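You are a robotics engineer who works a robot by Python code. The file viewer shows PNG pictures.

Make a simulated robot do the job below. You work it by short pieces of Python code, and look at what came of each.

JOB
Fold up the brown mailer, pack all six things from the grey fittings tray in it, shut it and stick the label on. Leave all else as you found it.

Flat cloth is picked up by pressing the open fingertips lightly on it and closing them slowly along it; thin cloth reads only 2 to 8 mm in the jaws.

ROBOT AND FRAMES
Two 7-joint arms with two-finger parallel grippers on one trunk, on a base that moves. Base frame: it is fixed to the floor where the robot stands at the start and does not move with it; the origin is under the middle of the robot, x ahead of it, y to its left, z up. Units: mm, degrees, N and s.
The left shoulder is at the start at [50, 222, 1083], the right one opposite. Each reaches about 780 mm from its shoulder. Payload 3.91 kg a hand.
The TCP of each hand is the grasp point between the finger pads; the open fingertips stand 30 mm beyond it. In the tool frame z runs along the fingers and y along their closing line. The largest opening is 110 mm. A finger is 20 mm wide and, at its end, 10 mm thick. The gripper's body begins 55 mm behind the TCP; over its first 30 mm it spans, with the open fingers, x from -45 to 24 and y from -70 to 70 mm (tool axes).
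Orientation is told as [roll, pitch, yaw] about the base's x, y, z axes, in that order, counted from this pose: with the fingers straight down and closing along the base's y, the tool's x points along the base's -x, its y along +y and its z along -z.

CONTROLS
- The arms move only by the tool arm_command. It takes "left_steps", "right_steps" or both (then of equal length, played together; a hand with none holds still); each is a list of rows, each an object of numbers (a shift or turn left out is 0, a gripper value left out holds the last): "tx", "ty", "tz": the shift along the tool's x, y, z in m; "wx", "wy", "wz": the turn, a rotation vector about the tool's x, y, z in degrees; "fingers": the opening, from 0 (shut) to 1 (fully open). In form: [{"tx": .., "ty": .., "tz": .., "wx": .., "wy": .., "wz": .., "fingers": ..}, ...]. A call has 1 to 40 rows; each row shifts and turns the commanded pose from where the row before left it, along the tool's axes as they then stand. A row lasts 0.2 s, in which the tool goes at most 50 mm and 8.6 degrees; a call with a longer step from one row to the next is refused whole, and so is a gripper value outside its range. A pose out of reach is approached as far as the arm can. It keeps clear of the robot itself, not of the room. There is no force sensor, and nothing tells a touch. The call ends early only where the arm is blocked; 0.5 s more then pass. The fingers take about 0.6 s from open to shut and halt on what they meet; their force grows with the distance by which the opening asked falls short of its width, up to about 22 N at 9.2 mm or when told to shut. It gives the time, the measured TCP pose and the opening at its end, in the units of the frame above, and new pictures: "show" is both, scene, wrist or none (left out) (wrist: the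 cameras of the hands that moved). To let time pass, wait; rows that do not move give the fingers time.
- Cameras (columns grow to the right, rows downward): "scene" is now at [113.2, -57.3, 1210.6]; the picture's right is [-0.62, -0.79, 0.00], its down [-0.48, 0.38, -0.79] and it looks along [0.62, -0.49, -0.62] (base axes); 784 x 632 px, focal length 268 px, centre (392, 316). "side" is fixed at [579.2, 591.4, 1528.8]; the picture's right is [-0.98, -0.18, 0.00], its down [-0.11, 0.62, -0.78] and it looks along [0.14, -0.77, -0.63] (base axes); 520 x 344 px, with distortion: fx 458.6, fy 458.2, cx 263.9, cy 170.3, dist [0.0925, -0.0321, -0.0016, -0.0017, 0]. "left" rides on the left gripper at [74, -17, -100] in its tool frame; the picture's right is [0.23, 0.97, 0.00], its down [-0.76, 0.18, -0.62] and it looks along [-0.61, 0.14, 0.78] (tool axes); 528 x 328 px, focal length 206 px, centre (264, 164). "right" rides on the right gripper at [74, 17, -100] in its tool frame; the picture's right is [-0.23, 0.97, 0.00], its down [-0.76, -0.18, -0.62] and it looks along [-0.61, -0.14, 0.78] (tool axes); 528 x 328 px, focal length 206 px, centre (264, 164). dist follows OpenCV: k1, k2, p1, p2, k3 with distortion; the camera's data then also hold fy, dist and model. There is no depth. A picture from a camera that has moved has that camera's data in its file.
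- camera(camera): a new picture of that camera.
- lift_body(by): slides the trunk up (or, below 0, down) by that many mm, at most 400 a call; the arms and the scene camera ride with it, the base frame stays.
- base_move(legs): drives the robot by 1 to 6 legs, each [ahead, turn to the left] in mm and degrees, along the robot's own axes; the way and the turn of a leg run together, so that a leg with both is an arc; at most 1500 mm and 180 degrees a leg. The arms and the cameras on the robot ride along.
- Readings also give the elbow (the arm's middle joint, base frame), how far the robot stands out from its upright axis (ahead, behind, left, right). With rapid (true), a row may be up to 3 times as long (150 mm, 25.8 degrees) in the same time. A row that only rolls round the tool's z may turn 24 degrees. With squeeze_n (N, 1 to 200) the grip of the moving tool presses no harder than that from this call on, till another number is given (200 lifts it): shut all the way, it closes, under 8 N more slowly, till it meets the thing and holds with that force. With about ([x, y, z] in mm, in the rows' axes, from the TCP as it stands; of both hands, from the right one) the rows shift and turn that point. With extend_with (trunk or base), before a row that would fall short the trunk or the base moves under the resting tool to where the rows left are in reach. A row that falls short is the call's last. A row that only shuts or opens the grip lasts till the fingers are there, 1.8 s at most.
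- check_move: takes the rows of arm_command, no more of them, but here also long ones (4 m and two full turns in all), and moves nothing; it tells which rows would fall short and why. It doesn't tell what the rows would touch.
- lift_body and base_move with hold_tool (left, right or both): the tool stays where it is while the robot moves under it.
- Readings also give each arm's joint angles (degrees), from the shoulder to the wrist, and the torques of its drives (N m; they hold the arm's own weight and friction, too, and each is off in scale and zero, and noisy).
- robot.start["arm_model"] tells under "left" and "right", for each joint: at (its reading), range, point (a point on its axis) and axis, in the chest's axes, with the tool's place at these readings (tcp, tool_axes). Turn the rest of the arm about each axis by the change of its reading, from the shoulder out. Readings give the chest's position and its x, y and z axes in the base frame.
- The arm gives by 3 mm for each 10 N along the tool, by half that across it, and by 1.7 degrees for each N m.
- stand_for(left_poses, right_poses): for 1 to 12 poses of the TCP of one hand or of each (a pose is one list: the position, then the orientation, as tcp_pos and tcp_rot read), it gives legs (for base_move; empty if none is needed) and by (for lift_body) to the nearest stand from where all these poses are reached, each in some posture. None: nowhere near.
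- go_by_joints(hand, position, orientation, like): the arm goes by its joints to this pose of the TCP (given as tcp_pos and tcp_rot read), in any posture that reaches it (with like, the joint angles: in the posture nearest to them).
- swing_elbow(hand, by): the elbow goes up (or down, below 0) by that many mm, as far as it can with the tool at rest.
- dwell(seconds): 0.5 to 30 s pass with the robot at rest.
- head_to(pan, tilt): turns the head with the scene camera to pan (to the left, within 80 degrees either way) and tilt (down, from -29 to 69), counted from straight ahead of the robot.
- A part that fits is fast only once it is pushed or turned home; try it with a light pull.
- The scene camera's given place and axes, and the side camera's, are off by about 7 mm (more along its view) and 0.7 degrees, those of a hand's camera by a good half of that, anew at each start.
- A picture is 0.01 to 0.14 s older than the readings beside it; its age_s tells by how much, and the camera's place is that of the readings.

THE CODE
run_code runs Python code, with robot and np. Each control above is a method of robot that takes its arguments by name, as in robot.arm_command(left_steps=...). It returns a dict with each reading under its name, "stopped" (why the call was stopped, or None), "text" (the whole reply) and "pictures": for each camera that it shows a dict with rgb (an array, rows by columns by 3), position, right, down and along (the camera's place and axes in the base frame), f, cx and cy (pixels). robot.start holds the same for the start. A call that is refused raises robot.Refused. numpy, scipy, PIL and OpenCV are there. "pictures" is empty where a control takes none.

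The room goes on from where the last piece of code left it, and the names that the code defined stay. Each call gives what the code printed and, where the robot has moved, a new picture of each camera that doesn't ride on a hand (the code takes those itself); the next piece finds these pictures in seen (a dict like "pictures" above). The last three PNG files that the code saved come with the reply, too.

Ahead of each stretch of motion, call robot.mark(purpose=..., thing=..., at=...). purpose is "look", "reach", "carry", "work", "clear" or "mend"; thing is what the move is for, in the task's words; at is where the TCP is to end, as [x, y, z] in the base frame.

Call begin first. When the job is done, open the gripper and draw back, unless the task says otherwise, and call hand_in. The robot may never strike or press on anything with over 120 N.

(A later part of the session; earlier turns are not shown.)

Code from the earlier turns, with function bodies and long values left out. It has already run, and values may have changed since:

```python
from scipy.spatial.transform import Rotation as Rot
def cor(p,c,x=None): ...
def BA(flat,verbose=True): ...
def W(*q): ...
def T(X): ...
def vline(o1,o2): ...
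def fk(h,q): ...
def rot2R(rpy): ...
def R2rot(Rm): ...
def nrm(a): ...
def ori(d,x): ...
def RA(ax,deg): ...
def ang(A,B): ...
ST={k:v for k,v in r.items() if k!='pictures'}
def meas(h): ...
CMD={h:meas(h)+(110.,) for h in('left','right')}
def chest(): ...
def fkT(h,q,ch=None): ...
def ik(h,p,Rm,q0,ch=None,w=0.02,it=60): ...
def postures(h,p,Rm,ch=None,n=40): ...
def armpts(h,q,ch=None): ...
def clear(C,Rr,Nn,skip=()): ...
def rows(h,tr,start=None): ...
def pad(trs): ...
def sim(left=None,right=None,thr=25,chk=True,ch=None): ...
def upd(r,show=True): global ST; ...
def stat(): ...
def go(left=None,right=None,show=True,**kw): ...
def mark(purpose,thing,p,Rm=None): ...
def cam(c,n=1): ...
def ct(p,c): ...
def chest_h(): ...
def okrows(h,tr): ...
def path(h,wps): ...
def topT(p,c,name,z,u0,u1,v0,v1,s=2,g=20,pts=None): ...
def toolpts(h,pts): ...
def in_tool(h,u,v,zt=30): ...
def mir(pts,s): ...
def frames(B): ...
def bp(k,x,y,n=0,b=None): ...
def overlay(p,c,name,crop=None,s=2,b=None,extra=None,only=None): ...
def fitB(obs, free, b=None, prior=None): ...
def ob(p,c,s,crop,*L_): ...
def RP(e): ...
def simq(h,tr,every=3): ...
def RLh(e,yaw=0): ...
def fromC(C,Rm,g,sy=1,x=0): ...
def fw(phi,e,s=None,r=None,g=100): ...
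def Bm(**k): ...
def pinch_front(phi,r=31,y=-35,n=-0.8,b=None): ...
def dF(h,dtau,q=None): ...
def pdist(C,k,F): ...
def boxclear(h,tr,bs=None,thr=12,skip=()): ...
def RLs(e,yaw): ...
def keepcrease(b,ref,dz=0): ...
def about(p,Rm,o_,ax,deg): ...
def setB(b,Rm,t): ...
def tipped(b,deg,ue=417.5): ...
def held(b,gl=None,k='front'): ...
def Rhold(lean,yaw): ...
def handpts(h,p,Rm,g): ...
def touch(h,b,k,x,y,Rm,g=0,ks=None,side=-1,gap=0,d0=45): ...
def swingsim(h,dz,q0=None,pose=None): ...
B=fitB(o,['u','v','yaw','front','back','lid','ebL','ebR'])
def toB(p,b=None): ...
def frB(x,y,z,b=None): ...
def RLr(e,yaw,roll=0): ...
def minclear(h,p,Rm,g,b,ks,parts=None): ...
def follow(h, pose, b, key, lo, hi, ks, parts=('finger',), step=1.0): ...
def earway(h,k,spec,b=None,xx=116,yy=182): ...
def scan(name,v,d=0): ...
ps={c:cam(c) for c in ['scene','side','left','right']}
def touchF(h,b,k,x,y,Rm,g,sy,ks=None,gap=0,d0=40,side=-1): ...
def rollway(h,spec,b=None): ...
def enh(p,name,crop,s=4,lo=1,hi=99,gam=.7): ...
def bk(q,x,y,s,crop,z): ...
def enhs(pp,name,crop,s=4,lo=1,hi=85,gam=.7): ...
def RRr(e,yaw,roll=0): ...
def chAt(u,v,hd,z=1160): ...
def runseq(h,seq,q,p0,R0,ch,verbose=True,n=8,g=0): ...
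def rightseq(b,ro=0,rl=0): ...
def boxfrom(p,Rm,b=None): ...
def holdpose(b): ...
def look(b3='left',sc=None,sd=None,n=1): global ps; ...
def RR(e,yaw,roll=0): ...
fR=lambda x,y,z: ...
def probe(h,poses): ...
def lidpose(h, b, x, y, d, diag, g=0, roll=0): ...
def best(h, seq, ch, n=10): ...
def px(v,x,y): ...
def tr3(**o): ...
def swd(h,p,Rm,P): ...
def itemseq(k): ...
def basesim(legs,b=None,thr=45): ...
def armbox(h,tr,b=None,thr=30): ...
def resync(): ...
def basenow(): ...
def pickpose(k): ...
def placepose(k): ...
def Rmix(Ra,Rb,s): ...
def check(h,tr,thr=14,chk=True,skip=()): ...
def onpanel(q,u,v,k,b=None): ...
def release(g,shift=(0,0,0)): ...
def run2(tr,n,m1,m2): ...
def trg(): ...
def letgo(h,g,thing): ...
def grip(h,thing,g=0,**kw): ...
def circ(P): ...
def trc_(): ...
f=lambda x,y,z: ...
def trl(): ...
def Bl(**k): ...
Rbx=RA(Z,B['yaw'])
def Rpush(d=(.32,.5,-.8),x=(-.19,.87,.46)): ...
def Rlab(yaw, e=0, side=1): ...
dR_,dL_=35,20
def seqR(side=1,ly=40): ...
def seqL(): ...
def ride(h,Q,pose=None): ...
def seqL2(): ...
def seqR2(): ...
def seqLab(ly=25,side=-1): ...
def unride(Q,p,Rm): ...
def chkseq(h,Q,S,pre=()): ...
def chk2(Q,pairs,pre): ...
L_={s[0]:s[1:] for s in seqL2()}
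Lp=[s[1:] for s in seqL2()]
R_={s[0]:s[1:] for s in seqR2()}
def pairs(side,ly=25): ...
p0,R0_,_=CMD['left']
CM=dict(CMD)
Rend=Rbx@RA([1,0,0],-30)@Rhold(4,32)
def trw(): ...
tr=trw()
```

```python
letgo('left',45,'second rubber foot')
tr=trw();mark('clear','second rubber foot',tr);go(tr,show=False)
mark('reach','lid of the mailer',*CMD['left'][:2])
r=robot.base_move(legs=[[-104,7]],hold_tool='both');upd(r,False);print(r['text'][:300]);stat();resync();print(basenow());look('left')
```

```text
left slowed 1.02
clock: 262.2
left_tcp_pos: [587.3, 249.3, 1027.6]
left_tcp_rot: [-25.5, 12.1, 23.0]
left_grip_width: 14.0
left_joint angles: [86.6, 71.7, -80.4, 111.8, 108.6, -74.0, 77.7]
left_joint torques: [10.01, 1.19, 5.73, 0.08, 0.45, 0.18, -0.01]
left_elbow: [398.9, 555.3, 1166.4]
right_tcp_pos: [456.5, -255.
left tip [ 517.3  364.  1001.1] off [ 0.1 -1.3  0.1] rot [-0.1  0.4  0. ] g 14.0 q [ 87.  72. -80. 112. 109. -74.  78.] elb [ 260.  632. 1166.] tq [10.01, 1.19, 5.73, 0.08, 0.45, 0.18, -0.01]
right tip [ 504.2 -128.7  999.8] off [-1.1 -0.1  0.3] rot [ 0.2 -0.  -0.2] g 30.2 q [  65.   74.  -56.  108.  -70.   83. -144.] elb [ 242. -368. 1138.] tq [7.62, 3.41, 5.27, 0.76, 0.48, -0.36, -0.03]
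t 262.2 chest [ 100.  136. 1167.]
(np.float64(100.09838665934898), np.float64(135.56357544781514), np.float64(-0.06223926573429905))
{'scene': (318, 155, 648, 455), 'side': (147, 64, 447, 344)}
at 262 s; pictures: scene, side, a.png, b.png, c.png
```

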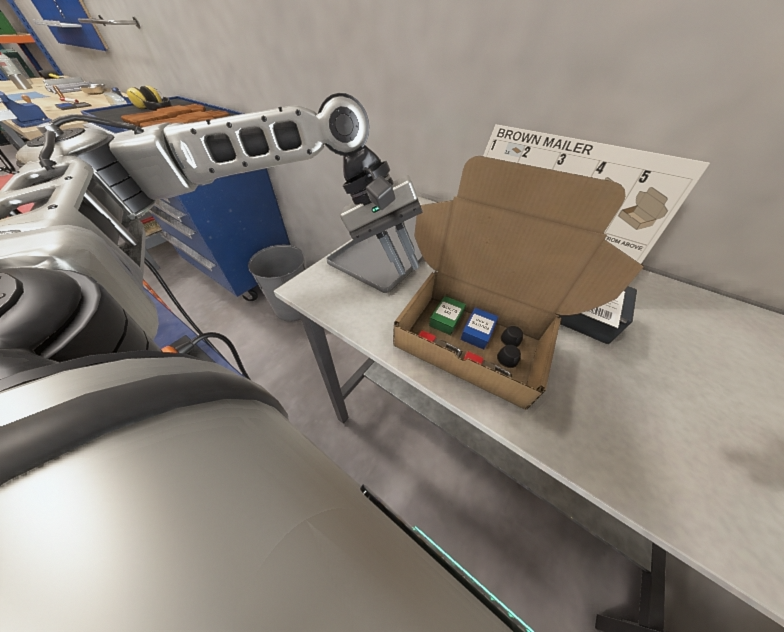

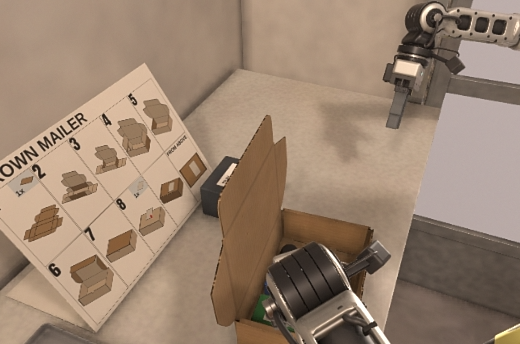

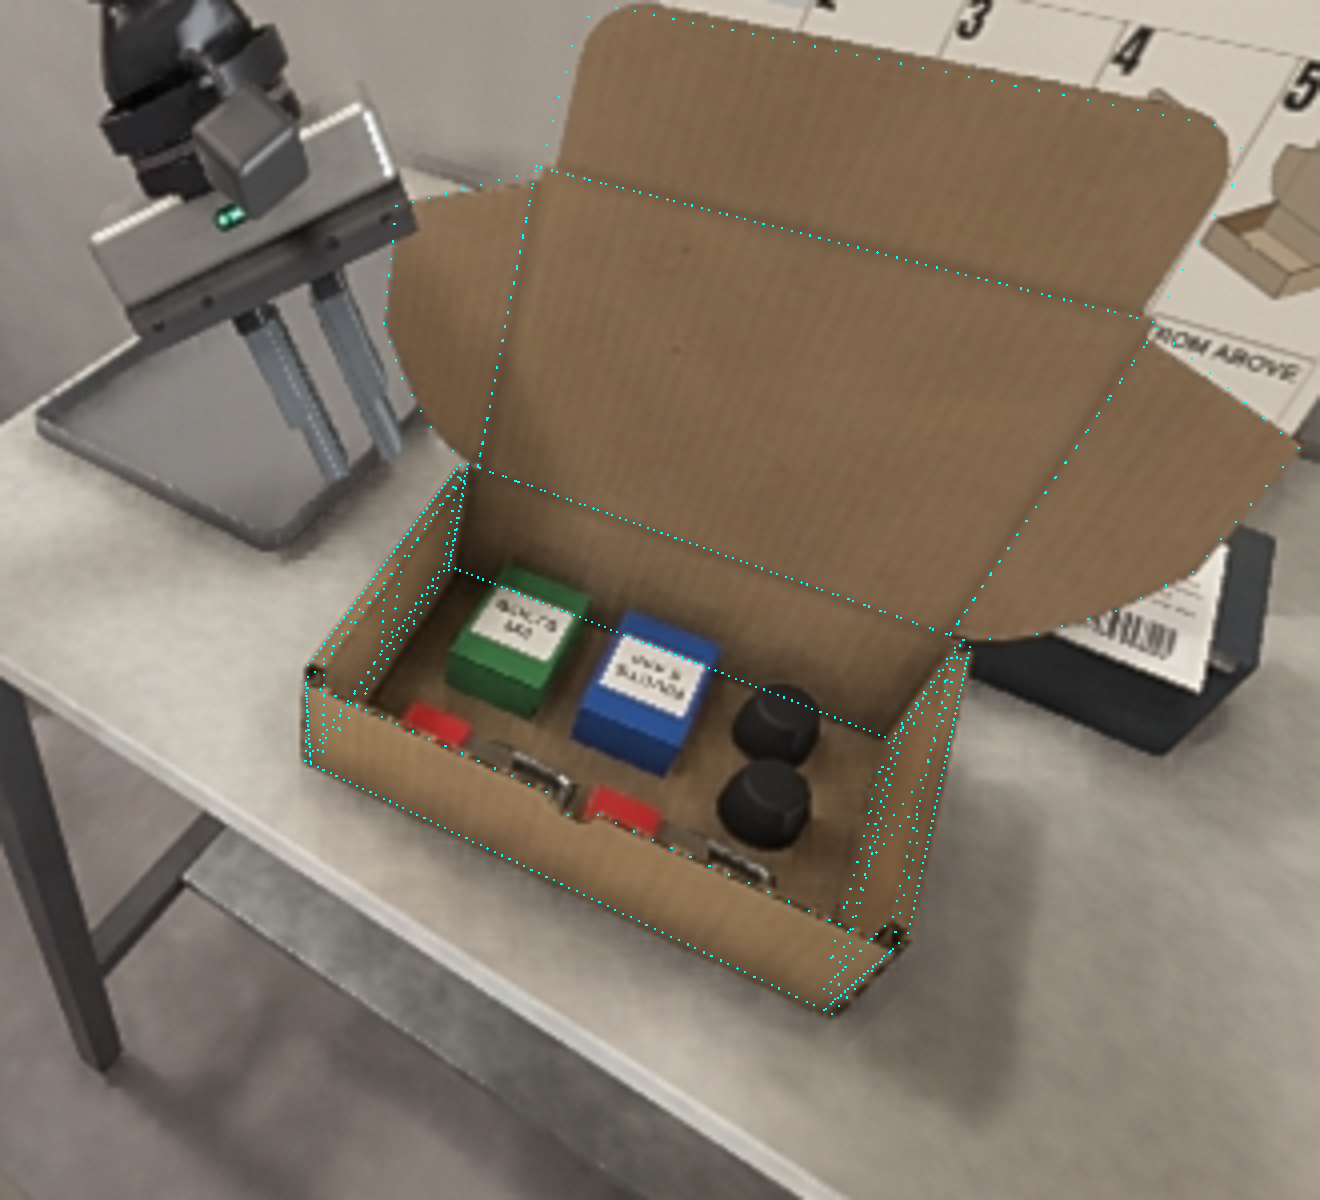

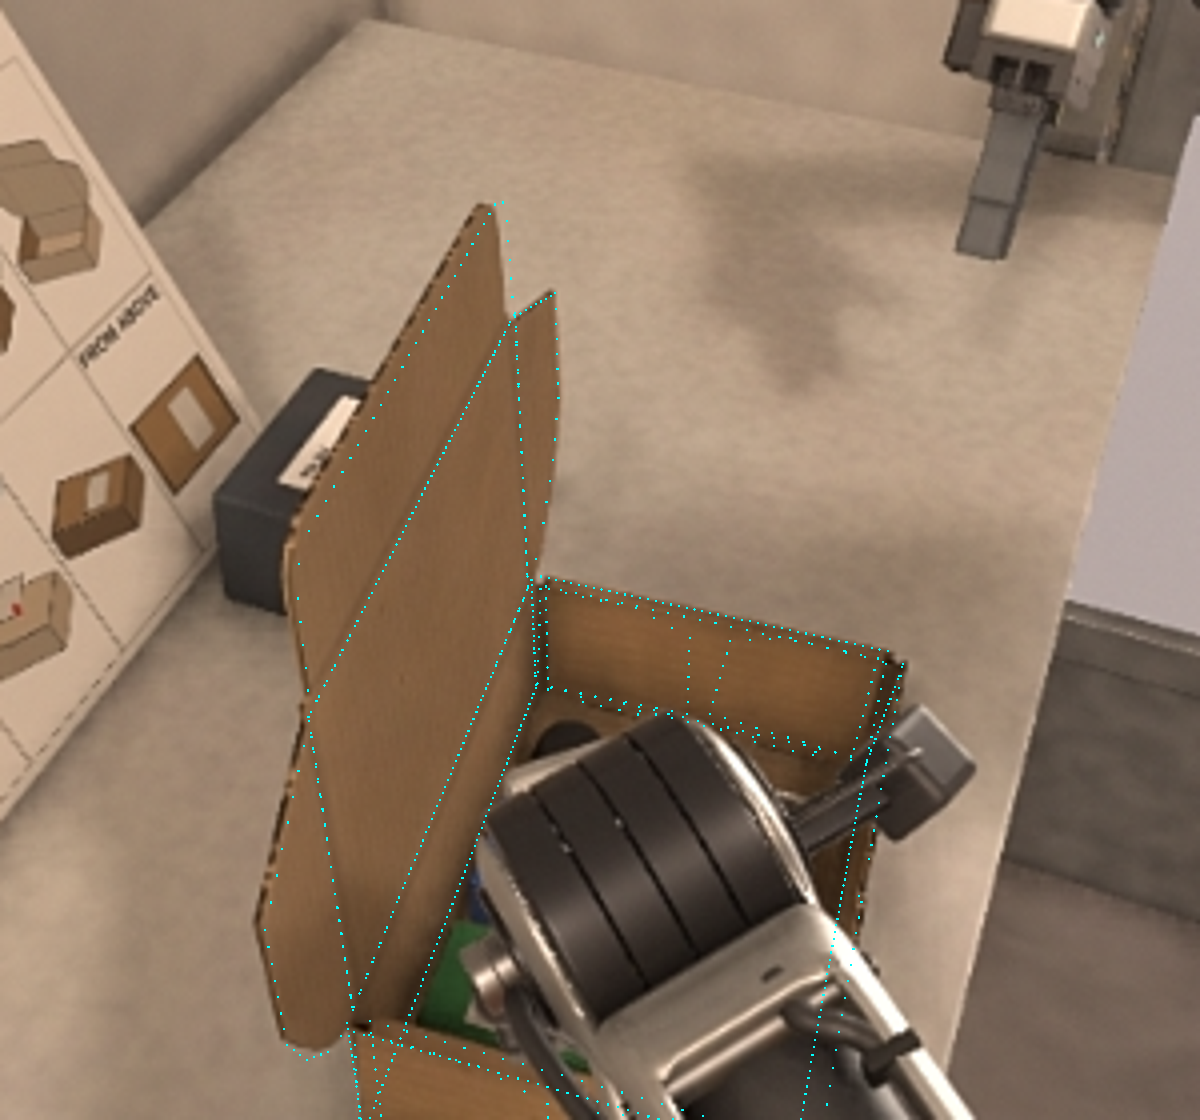

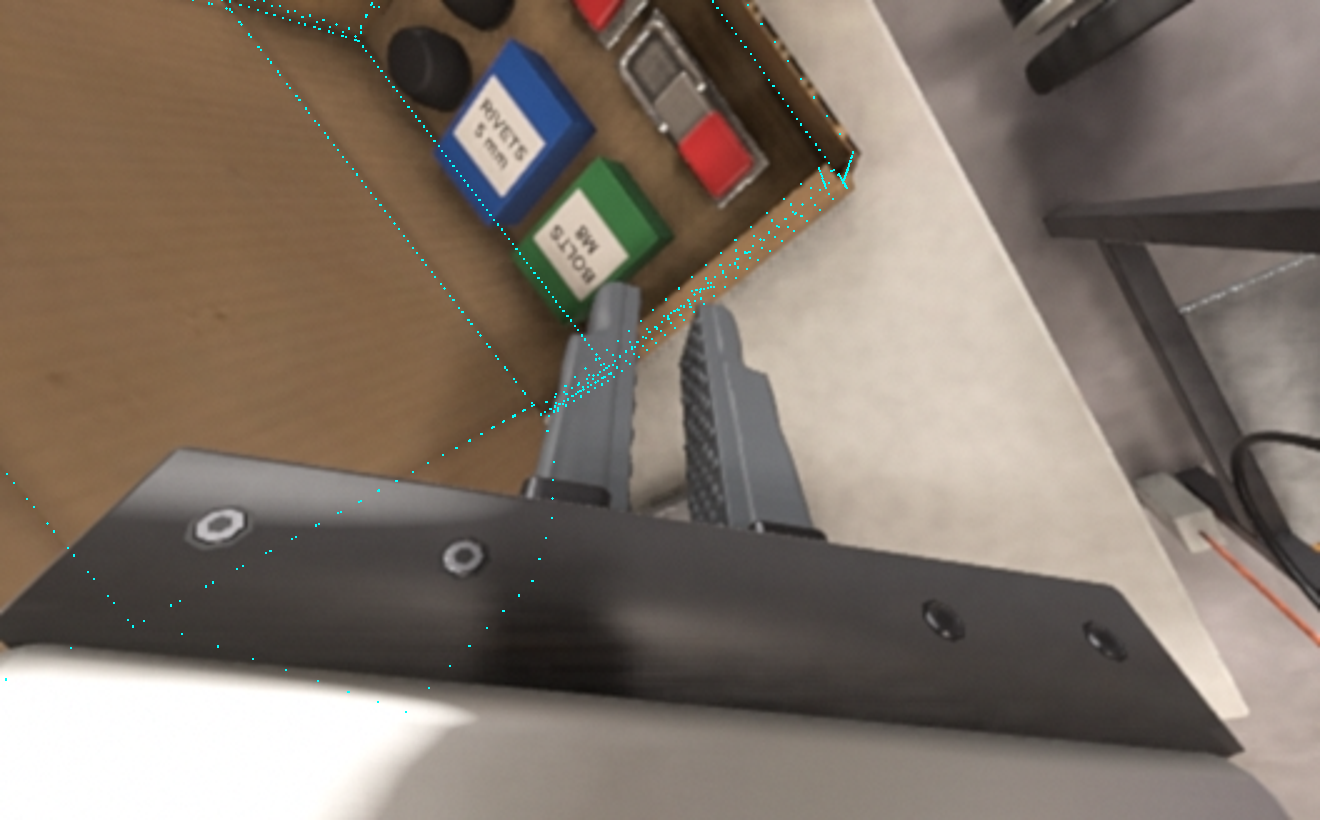

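```python
LAB2=cam('right',2);SC2=cam('scene',3);SD2=cam('side',3)
def lp(h,x,y,dp,g,b=None,diag=None):
    # dp: place of the front finger's pad in front of the lid; g: opening
    return (*lidpose(h,b or B,x,y,dp-g/2,diag if diag is not None else (dL_ if h=='left' else dR_)),g)
pR,RR_=lidpose('right',B,292,88,-2.5,dR_)
R0r=CMD['right'][1];R0l=CMD['left'][1];RL_=lidpose('left',B,280,160,0,dL_)[1]
print(np.degrees(Rot.from_matrix(R0r.T@RR_).magnitude()))
trR=path('right',[(1.3,np.array([610,10,1075.]),Rmix(R0r,RR_,.62),30),(1.0,pR-62*RR_[:,2],RR_,28),(.7,pR,RR_,28)])
trL=path('left',[(1.2,frB(35,196,192),Rmix(R0l,RL_,.6),12),(.9,*lp('left',294,199,-8,10)),(.35,*lp('left',290,188,-19,10)),(.5,*lp('left',280,160,-19,10))])
for h,t in(('left',trL),('right',trR)):boxclear(h,t,thr=25);armbox(h,t)
sim(trL,trR);simq('left',trL);simq('right',trR)
```

```text
88.12573362469347
right slowed 1.25
left slowed 1.07
left vs box {('dL', 'finger'): (13.0, 15)}
left arm vs box {}
right vs box {('lid', 'finger'): (10.6, 16), ('tuck', 'finger'): (10.6, 16), ('dR', 'finger'): (10.6, 16), ('dR', 'body'): (23.3, 18)}
right arm vs box {}
n 19 near {} hands (np.float64(242.6), 'finger', 'finger', 18)
left q [ 80.  52. -79.  50. 153. -87.  93.] elbow [ 348.  578. 1135.] max step 19 8.2
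right q [ 81.  18. -65.  55. -61.  78. -61.] elbow [ 437. -161. 1131.] max step 28 8.2
every row is in reach
0 [ 520.  371. 1005.] [ 86.  72. -80. 109. 112. -75.  77.] elb [ 261.  635. 1163.] 0.0
3 [ 542.  409. 1027.] [ 85.  72. -79.  92. 127. -81.  76.] elb [ 264.  634. 1161.] 0.0
6 [ 573.  434. 1047.] [ 83.  67. -79.  73. 141. -88.  81.] elb [ 285.  623. 1155.] 0.0
9 [ 621.  441. 1062.] [ 81.  58. -79.  54. 152. -91.  91.] elb [ 323.  600. 1144.] 0.0
12 [ 649.  435. 1060.] [ 82.  51. -79.  43. 153. -93.  91.] elb [ 350.  578. 1141.] 0.0
15 [ 652.  405. 1049.] [ 80.  52. -79.  50. 153. -87.  93.] elb [ 348.  578. 1135.] 0.0
0 [ 511. -121. 1005.] [  67.   71.  -56.  106.  -69.   85. -140.] elb [ 257. -363. 1132.] 0.0
3 [ 549.  -72. 1035.] [  74.   57.  -58.   93.  -67.   91. -118.] elb [ 321. -327. 1127.] 0.0
6 [ 595.  -12. 1066.] [ 80.  43. -60.  77. -64.  93. -96.] elb [ 378. -276. 1135.] 0.0
9 [ 630.   38. 1084.] [ 83.  32. -62.  64. -61.  91. -81.] elb [ 410. -232. 1144.] 0.0
12 [ 660.   84. 1096.] [ 85.  24. -63.  54. -58.  87. -66.] elb [ 428. -193. 1149.] 0.0
15 [ 663.  126. 1090.] [ 84.  20. -64.  53. -59.  83. -62.] elb [ 435. -171. 1146.] 0.0
18 [ 658.  156. 1063.] [ 81.  18. -65.  55. -61.  78. -61.] elb [ 437. -161. 1131.] 0.0
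at 262 s; pictures: scene, side
```

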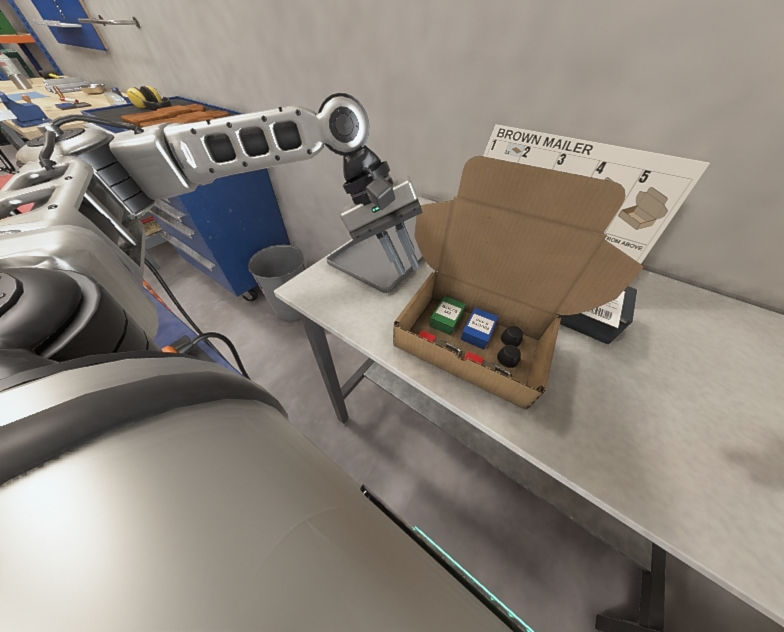

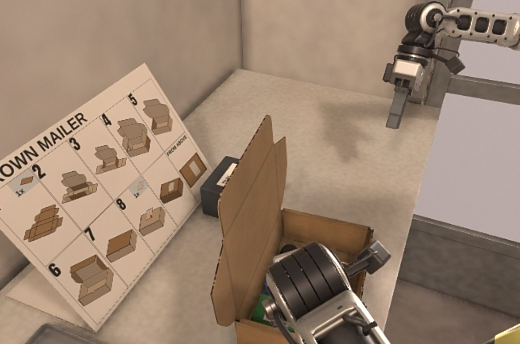

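```python
mark('reach','lid of the mailer',trR);go(trL,trR)
look('right');overlay(ps['left'],'left','b.png',None,2.5)
```

```text
left tip [ 651.8  404.6 1050.3] off [-0.7 -0.   0.9] rot [ 0.  -0.2 -0.1] g 10.5 q [ 73.  50. -64.  50. 144. -90.  96.] elb [ 345.  576. 1118.] tq [14.05, 1.85, 4.24, 1.59, 1.0, -0.02, 0.07]
right tip [ 657.9  157.  1063.3] off [0.2 1.2 0.8] rot [-0.2  0.1  0.3] g 28.1 q [ 81.  18. -65.  55. -60.  78. -61.] elb [ 437. -160. 1134.] tq [14.76, -0.68, 4.46, 1.71, 0.71, -0.34, -0.02]
t 266.5 chest [ 100.  136. 1166.]
{'scene': (319, 155, 649, 455), 'side': (147, 64, 447, 344)}
at 266 s; pictures: scene, side, a.png, c.png, b.png
```

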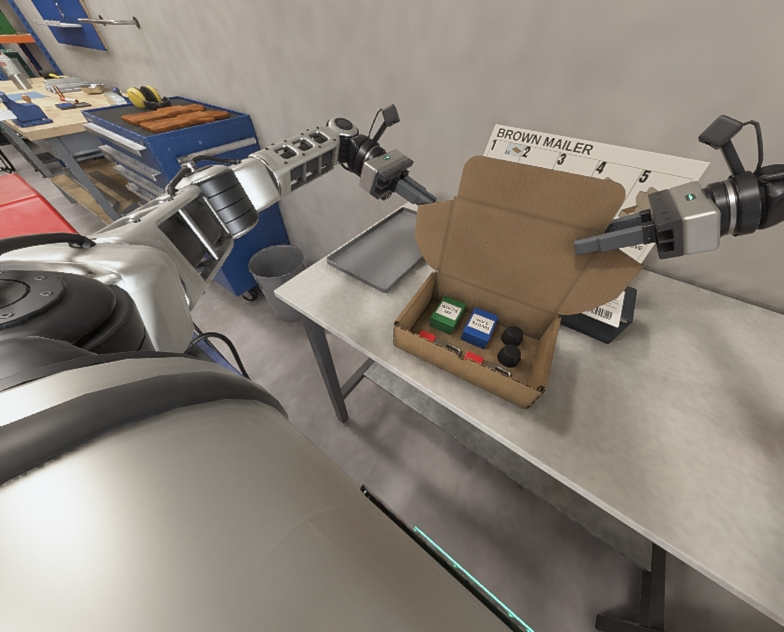

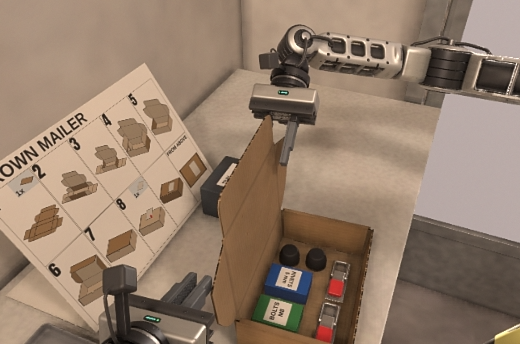

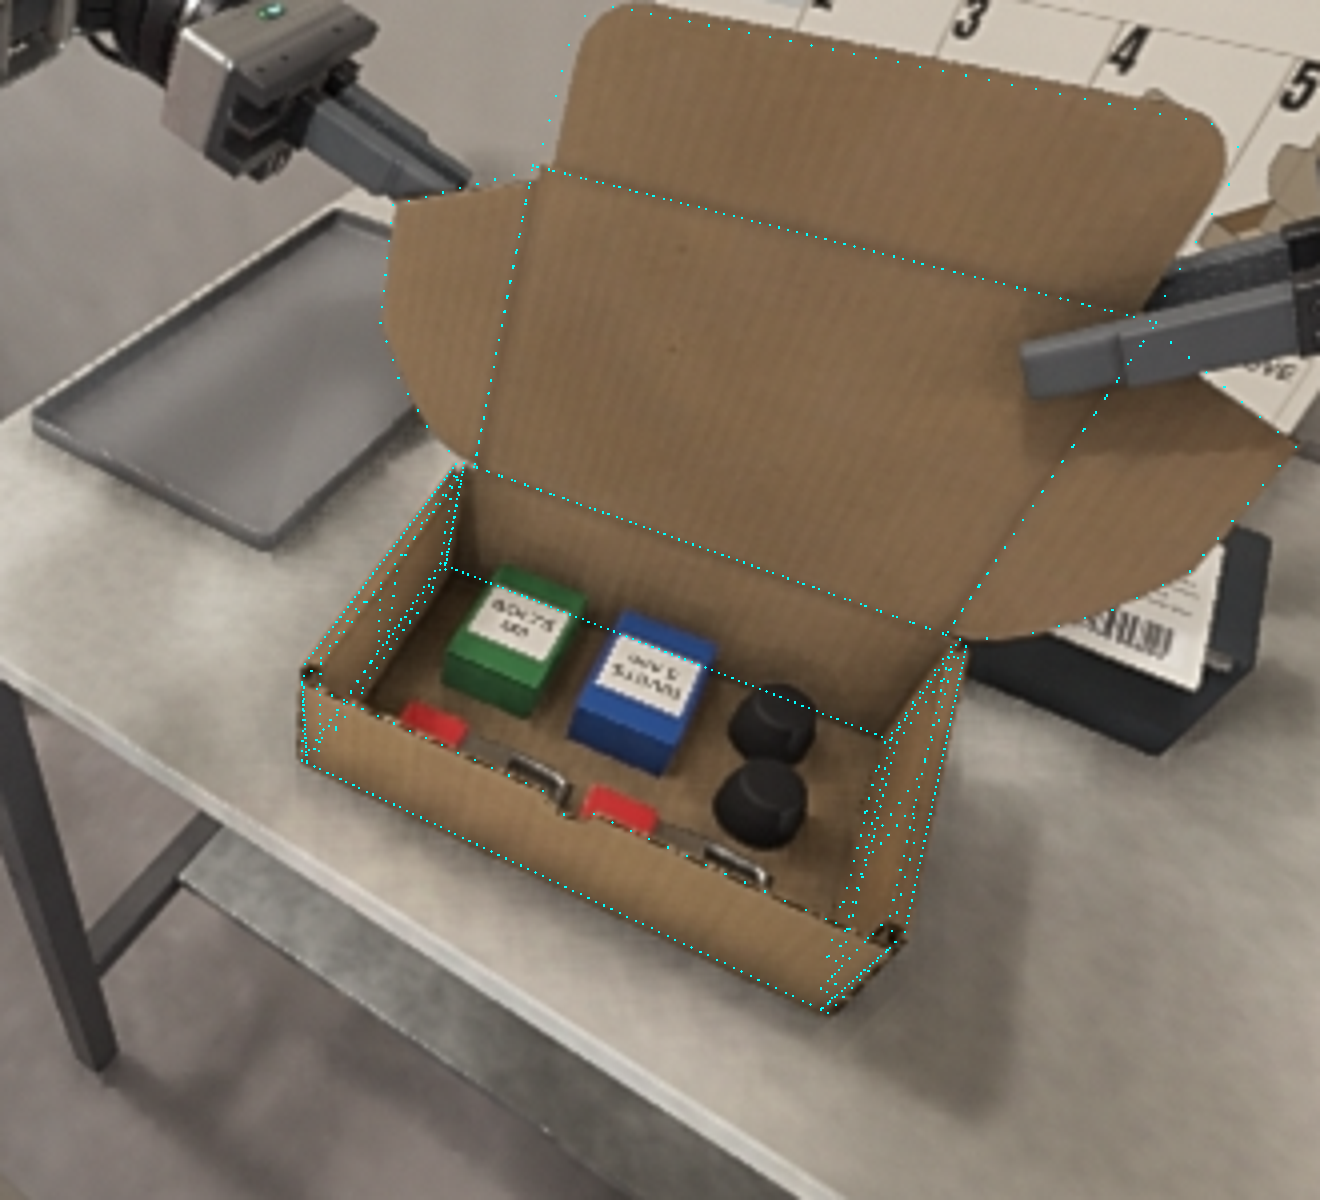

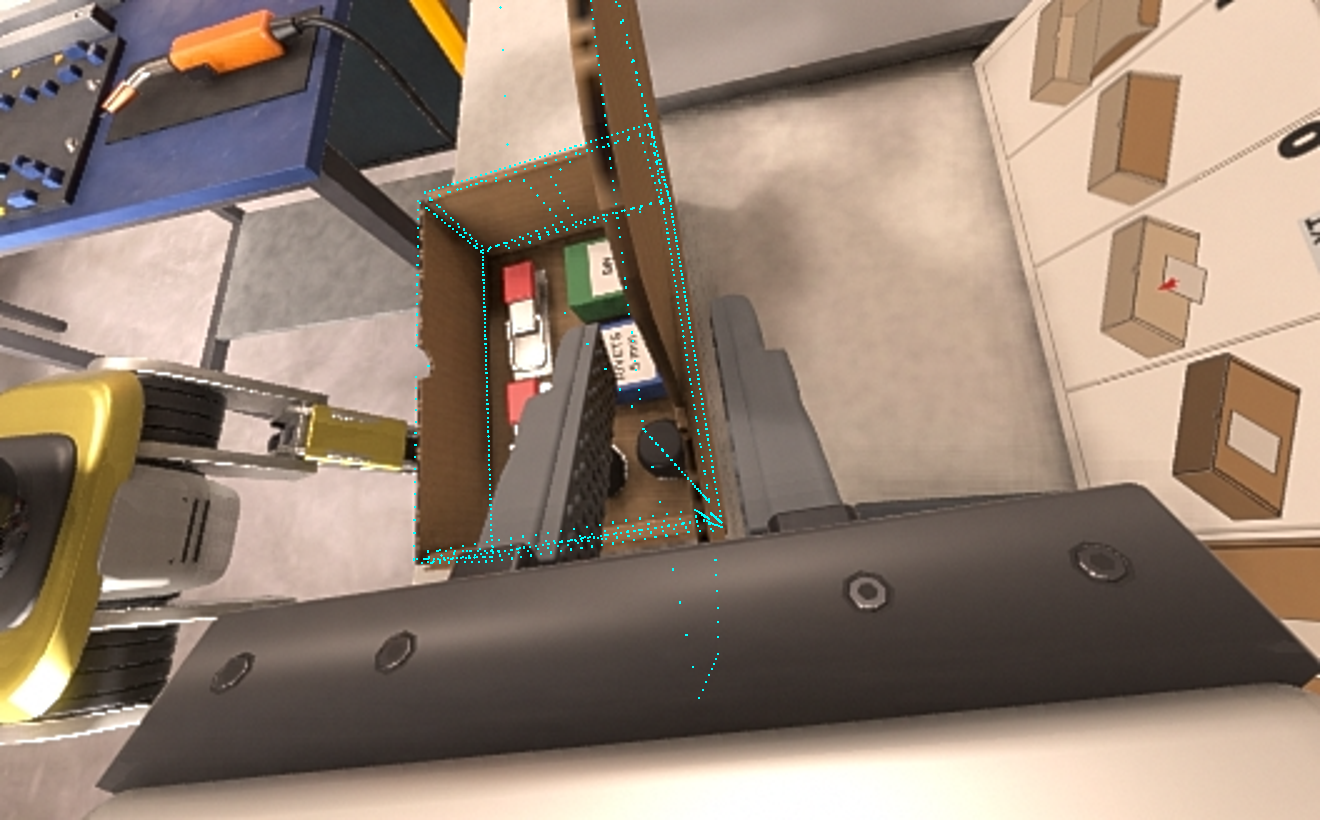

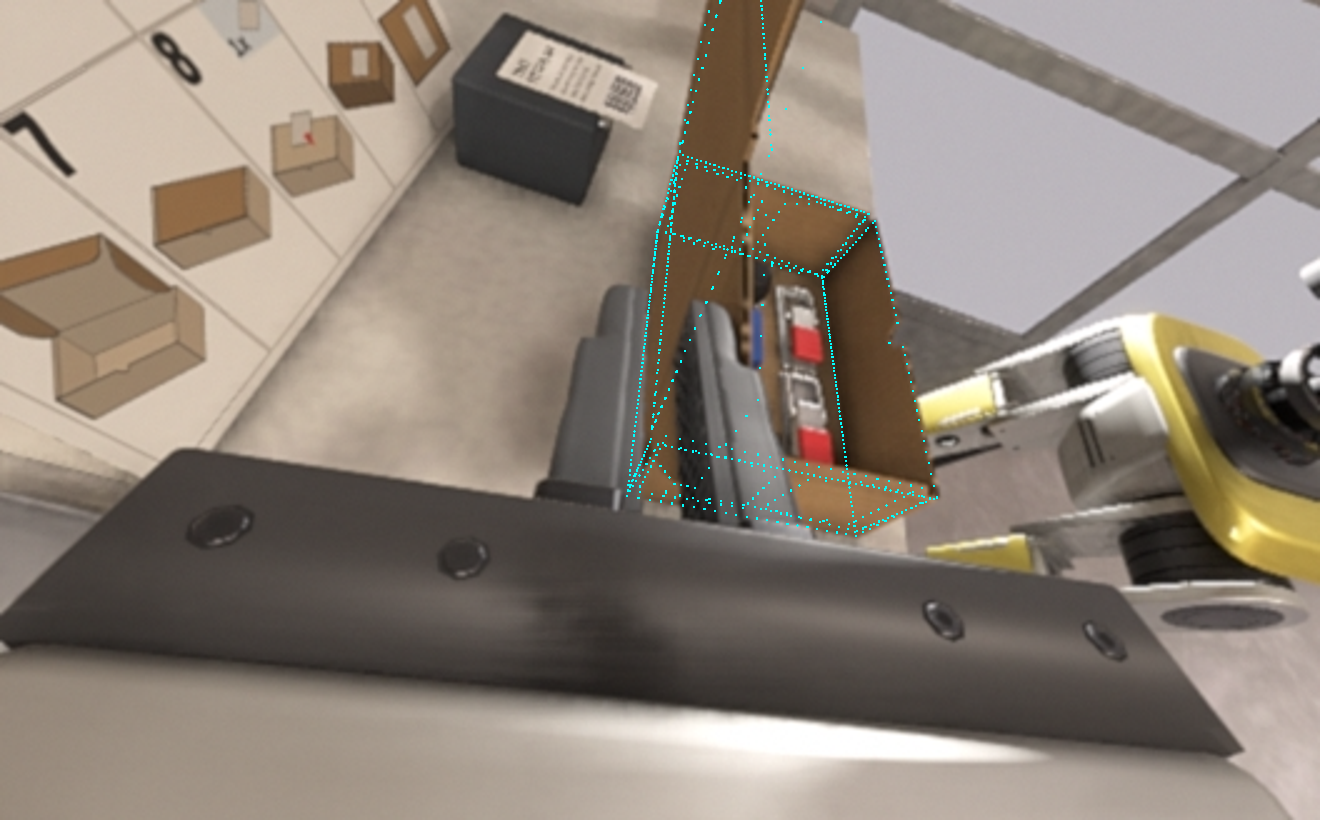

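```python
LV1=ps['left'];RV1=ps['right']
def scoopL():return path('left',[(.45,*lp('left',280,158,2,22)),(.35,*lp('left',280,148,22,34)),(.3,*lp('left',280,132,33,42)),(.3,*lp('left',280,114,37,45)),(.35,*lp('left',280,97,33,40)),(.45,*lp('left',280,84,23,27))])
tr=scoopL();Rl,tl_=frames(B)['lid']
for a in tr:
    l=(a[0]-tl_)@Rl;print(l.round(0),'g',round(a[2]),'front pad',round(l[2]+a[2]/2),'rear pad',round(l[2]-a[2]/2),'lid/tuck clear',minclear('left',*a,B,['lid','tuck']))
sim(tr,None)
```

```text
[280. 160. -19.] g 15 front pad -11 rear pad -27 lid/tuck clear (37.4, 'lid', np.str_('finger'))
[280. 158. -11.] g 21 front pad -1 rear pad -21 lid/tuck clear (36.3, 'lid', np.str_('finger'))
[280. 155.  -3.] g 27 front pad 11 rear pad -16 lid/tuck clear (36.2, 'lid', np.str_('finger'))
[280. 148.   5.] g 34 front pad 22 rear pad -12 lid/tuck clear (29.0, 'lid', np.str_('finger'))
[280. 138.  10.] g 39 front pad 30 rear pad -9 lid/tuck clear (18.8, 'lid', np.str_('finger'))
[280. 126.  13.] g 43 front pad 34 rear pad -9 lid/tuck clear (9.1, 'lid', np.str_('finger'))
[280. 114.  14.] g 45 front pad 37 rear pad -8 lid/tuck clear (5.0, 'lid', np.str_('finger'))
[280. 104.  14.] g 42 front pad 35 rear pad -7 lid/tuck clear (4.0, 'lid', np.str_('finger'))
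[280.  95.  13.] g 39 front pad 32 rear pad -7 lid/tuck clear (3.6, 'lid', np.str_('finger'))
[280.  88.  11.] g 33 front pad 27 rear pad -6 lid/tuck clear (2.6, 'lid', np.str_('finger'))
[280.  84.   9.] g 27 front pad 23 rear pad -4 lid/tuck clear (1.0, 'lid', np.str_('finger'))
n 11 near {} hands (np.float64(167.0), 'finger', 'finger', 10)
left q [ 69.  55. -65.  74. 144. -72. 105.] elbow [ 328.  590. 1108.] max step 12 0.0
every row is in reach
at 266 s; pictures: scene, side
```

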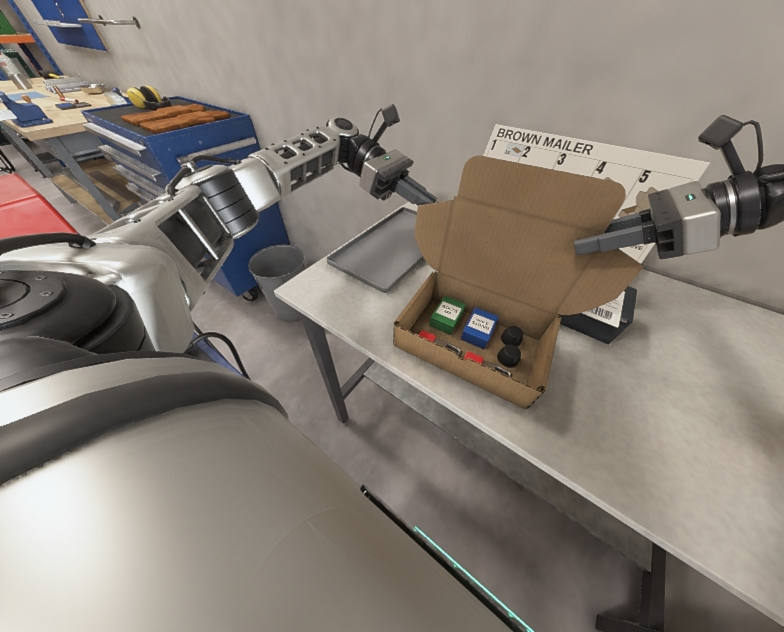

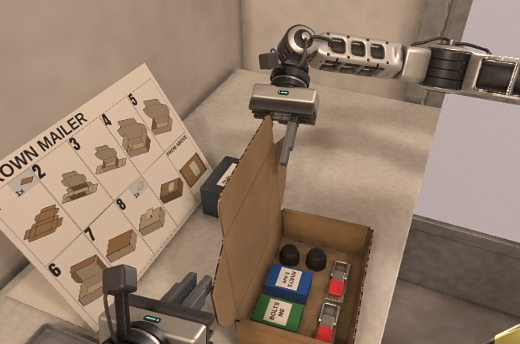

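```python
grip('right','lid of the mailer')
def scoopL():return path('left',[(.45,*lp('left',280,158,2,23)),(.35,*lp('left',280,148,22,37)),(.3,*lp('left',280,132,33,46)),(.3,*lp('left',280,114,37,50)),(.35,*lp('left',280,97,33,43)),(.45,*lp('left',280,84,23,28))])
if ST['right_grip_width']<6:
    tr=scoopL();mark('work','left dust flap of the mailer',tr);go(tr)
B['dL']=148
look('left');overlay(ps['right'],'right','b.png',None,2.5)
```

```text
grip 2.7
left tip [ 627.   326.1 1052.4] off [-0.7  0.5  1.2] rot [ 0.2  0.  -0.1] g 28.3 q [ 68.  55. -63.  74. 143. -73. 106.] elb [ 327.  591. 1106.] tq [13.74, 1.31, 5.42, 1.92, 0.95, 0.47, 0.03]
right tip [ 657.4  154.9 1063.7] off [-0.3 -0.9  1.2] rot [0.  0.2 0.4] g 2.7 q [ 82.  18. -65.  54. -60.  79. -62.] elb [ 437. -161. 1132.] tq [15.08, -1.46, 4.5, 2.69, 0.96, -0.64, 0.03]
t 269.7 chest [ 100.  135. 1166.]
{'scene': (318, 155, 648, 455), 'side': (147, 64, 447, 344)}
at 270 s; pictures: scene, side, a.png, c.png, b.png
```

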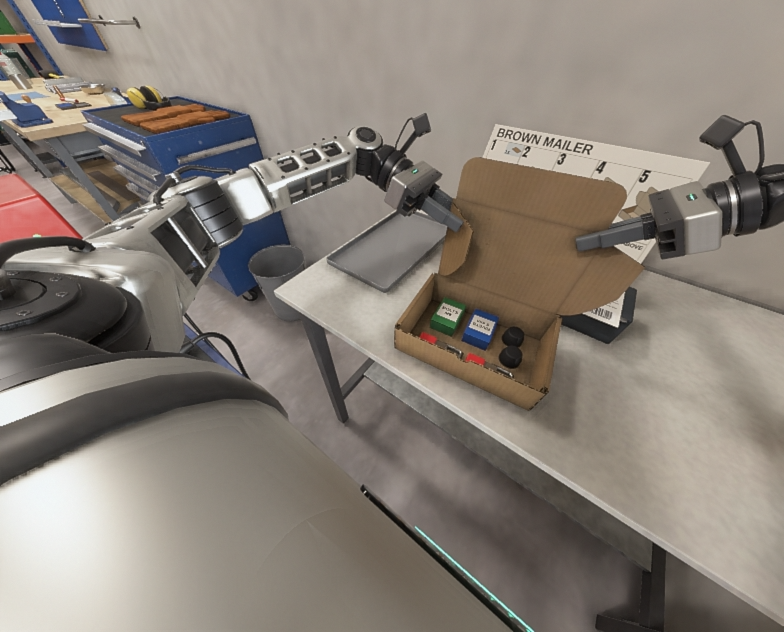

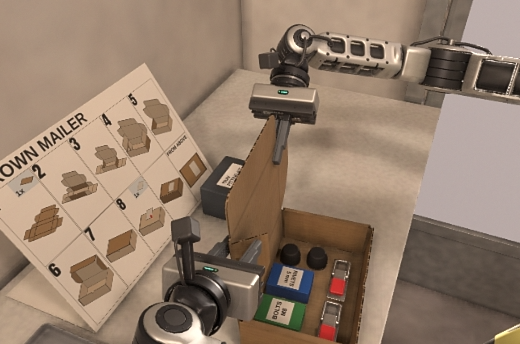

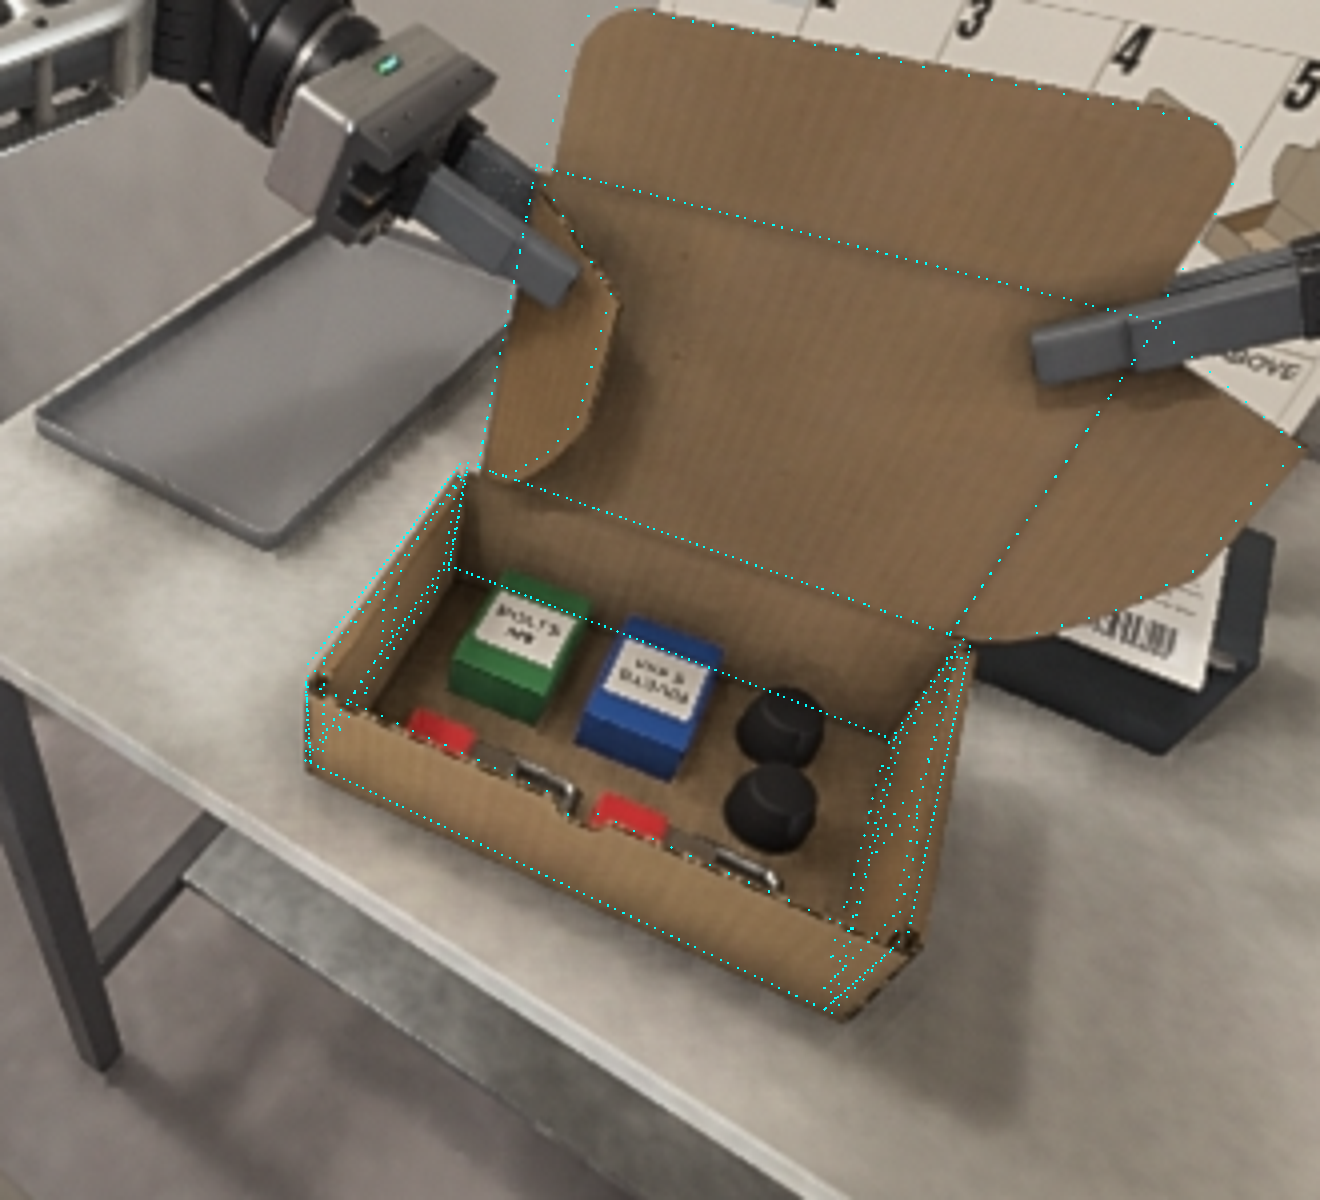

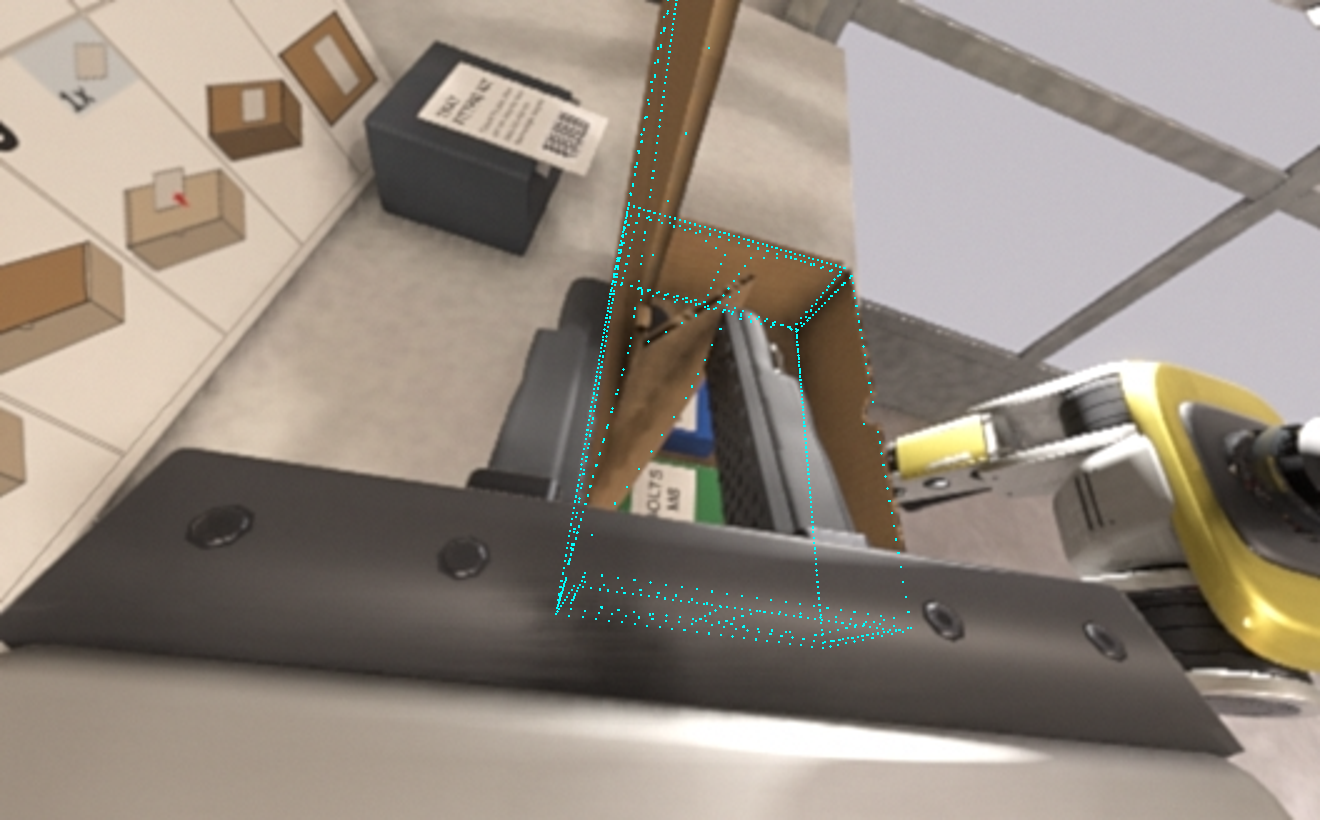

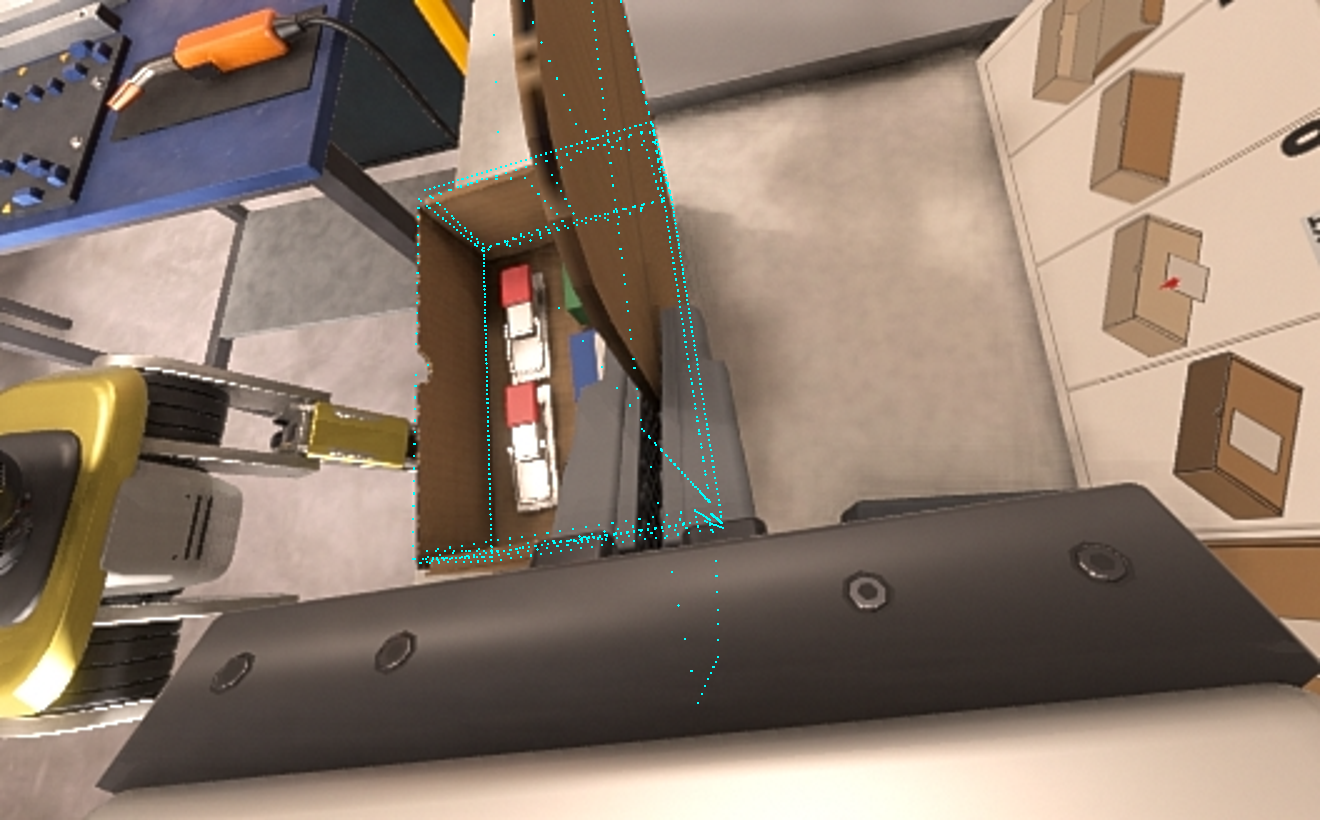

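```python
LV2=ps['left']
tr=path('left',[(.4,*lp('left',280,83,13,16))]);mark('work','left dust flap of the mailer',tr);go(tr)
print(ST['left_grip_width'])
overlay(cam('left'),'left','c.png',(150,0,400,260),4)
```

```text
left tip [ 631.6  326.  1051. ] off [-0.2  1.   0. ] rot [ 0.3  0.1 -0. ] g 14.3 q [ 69.  54. -63.  72. 142. -73. 106.] elb [ 333.  587. 1105.] tq [13.96, 2.97, 6.45, 1.11, 0.9, 0.72, 0.07]
right tip [ 656.9  155.2 1063.7] off [-0.8 -0.6  1.2] rot [0.  0.2 0.3] g 2.7 q [ 81.  18. -65.  55. -60.  78. -61.] elb [ 435. -161. 1132.] tq [15.11, -1.28, 4.62, 2.59, 1.07, -0.38, -0.06]
t 270.5 chest [ 100.  135. 1166.]
14.3
at 270 s; pictures: scene, side, c.png
```

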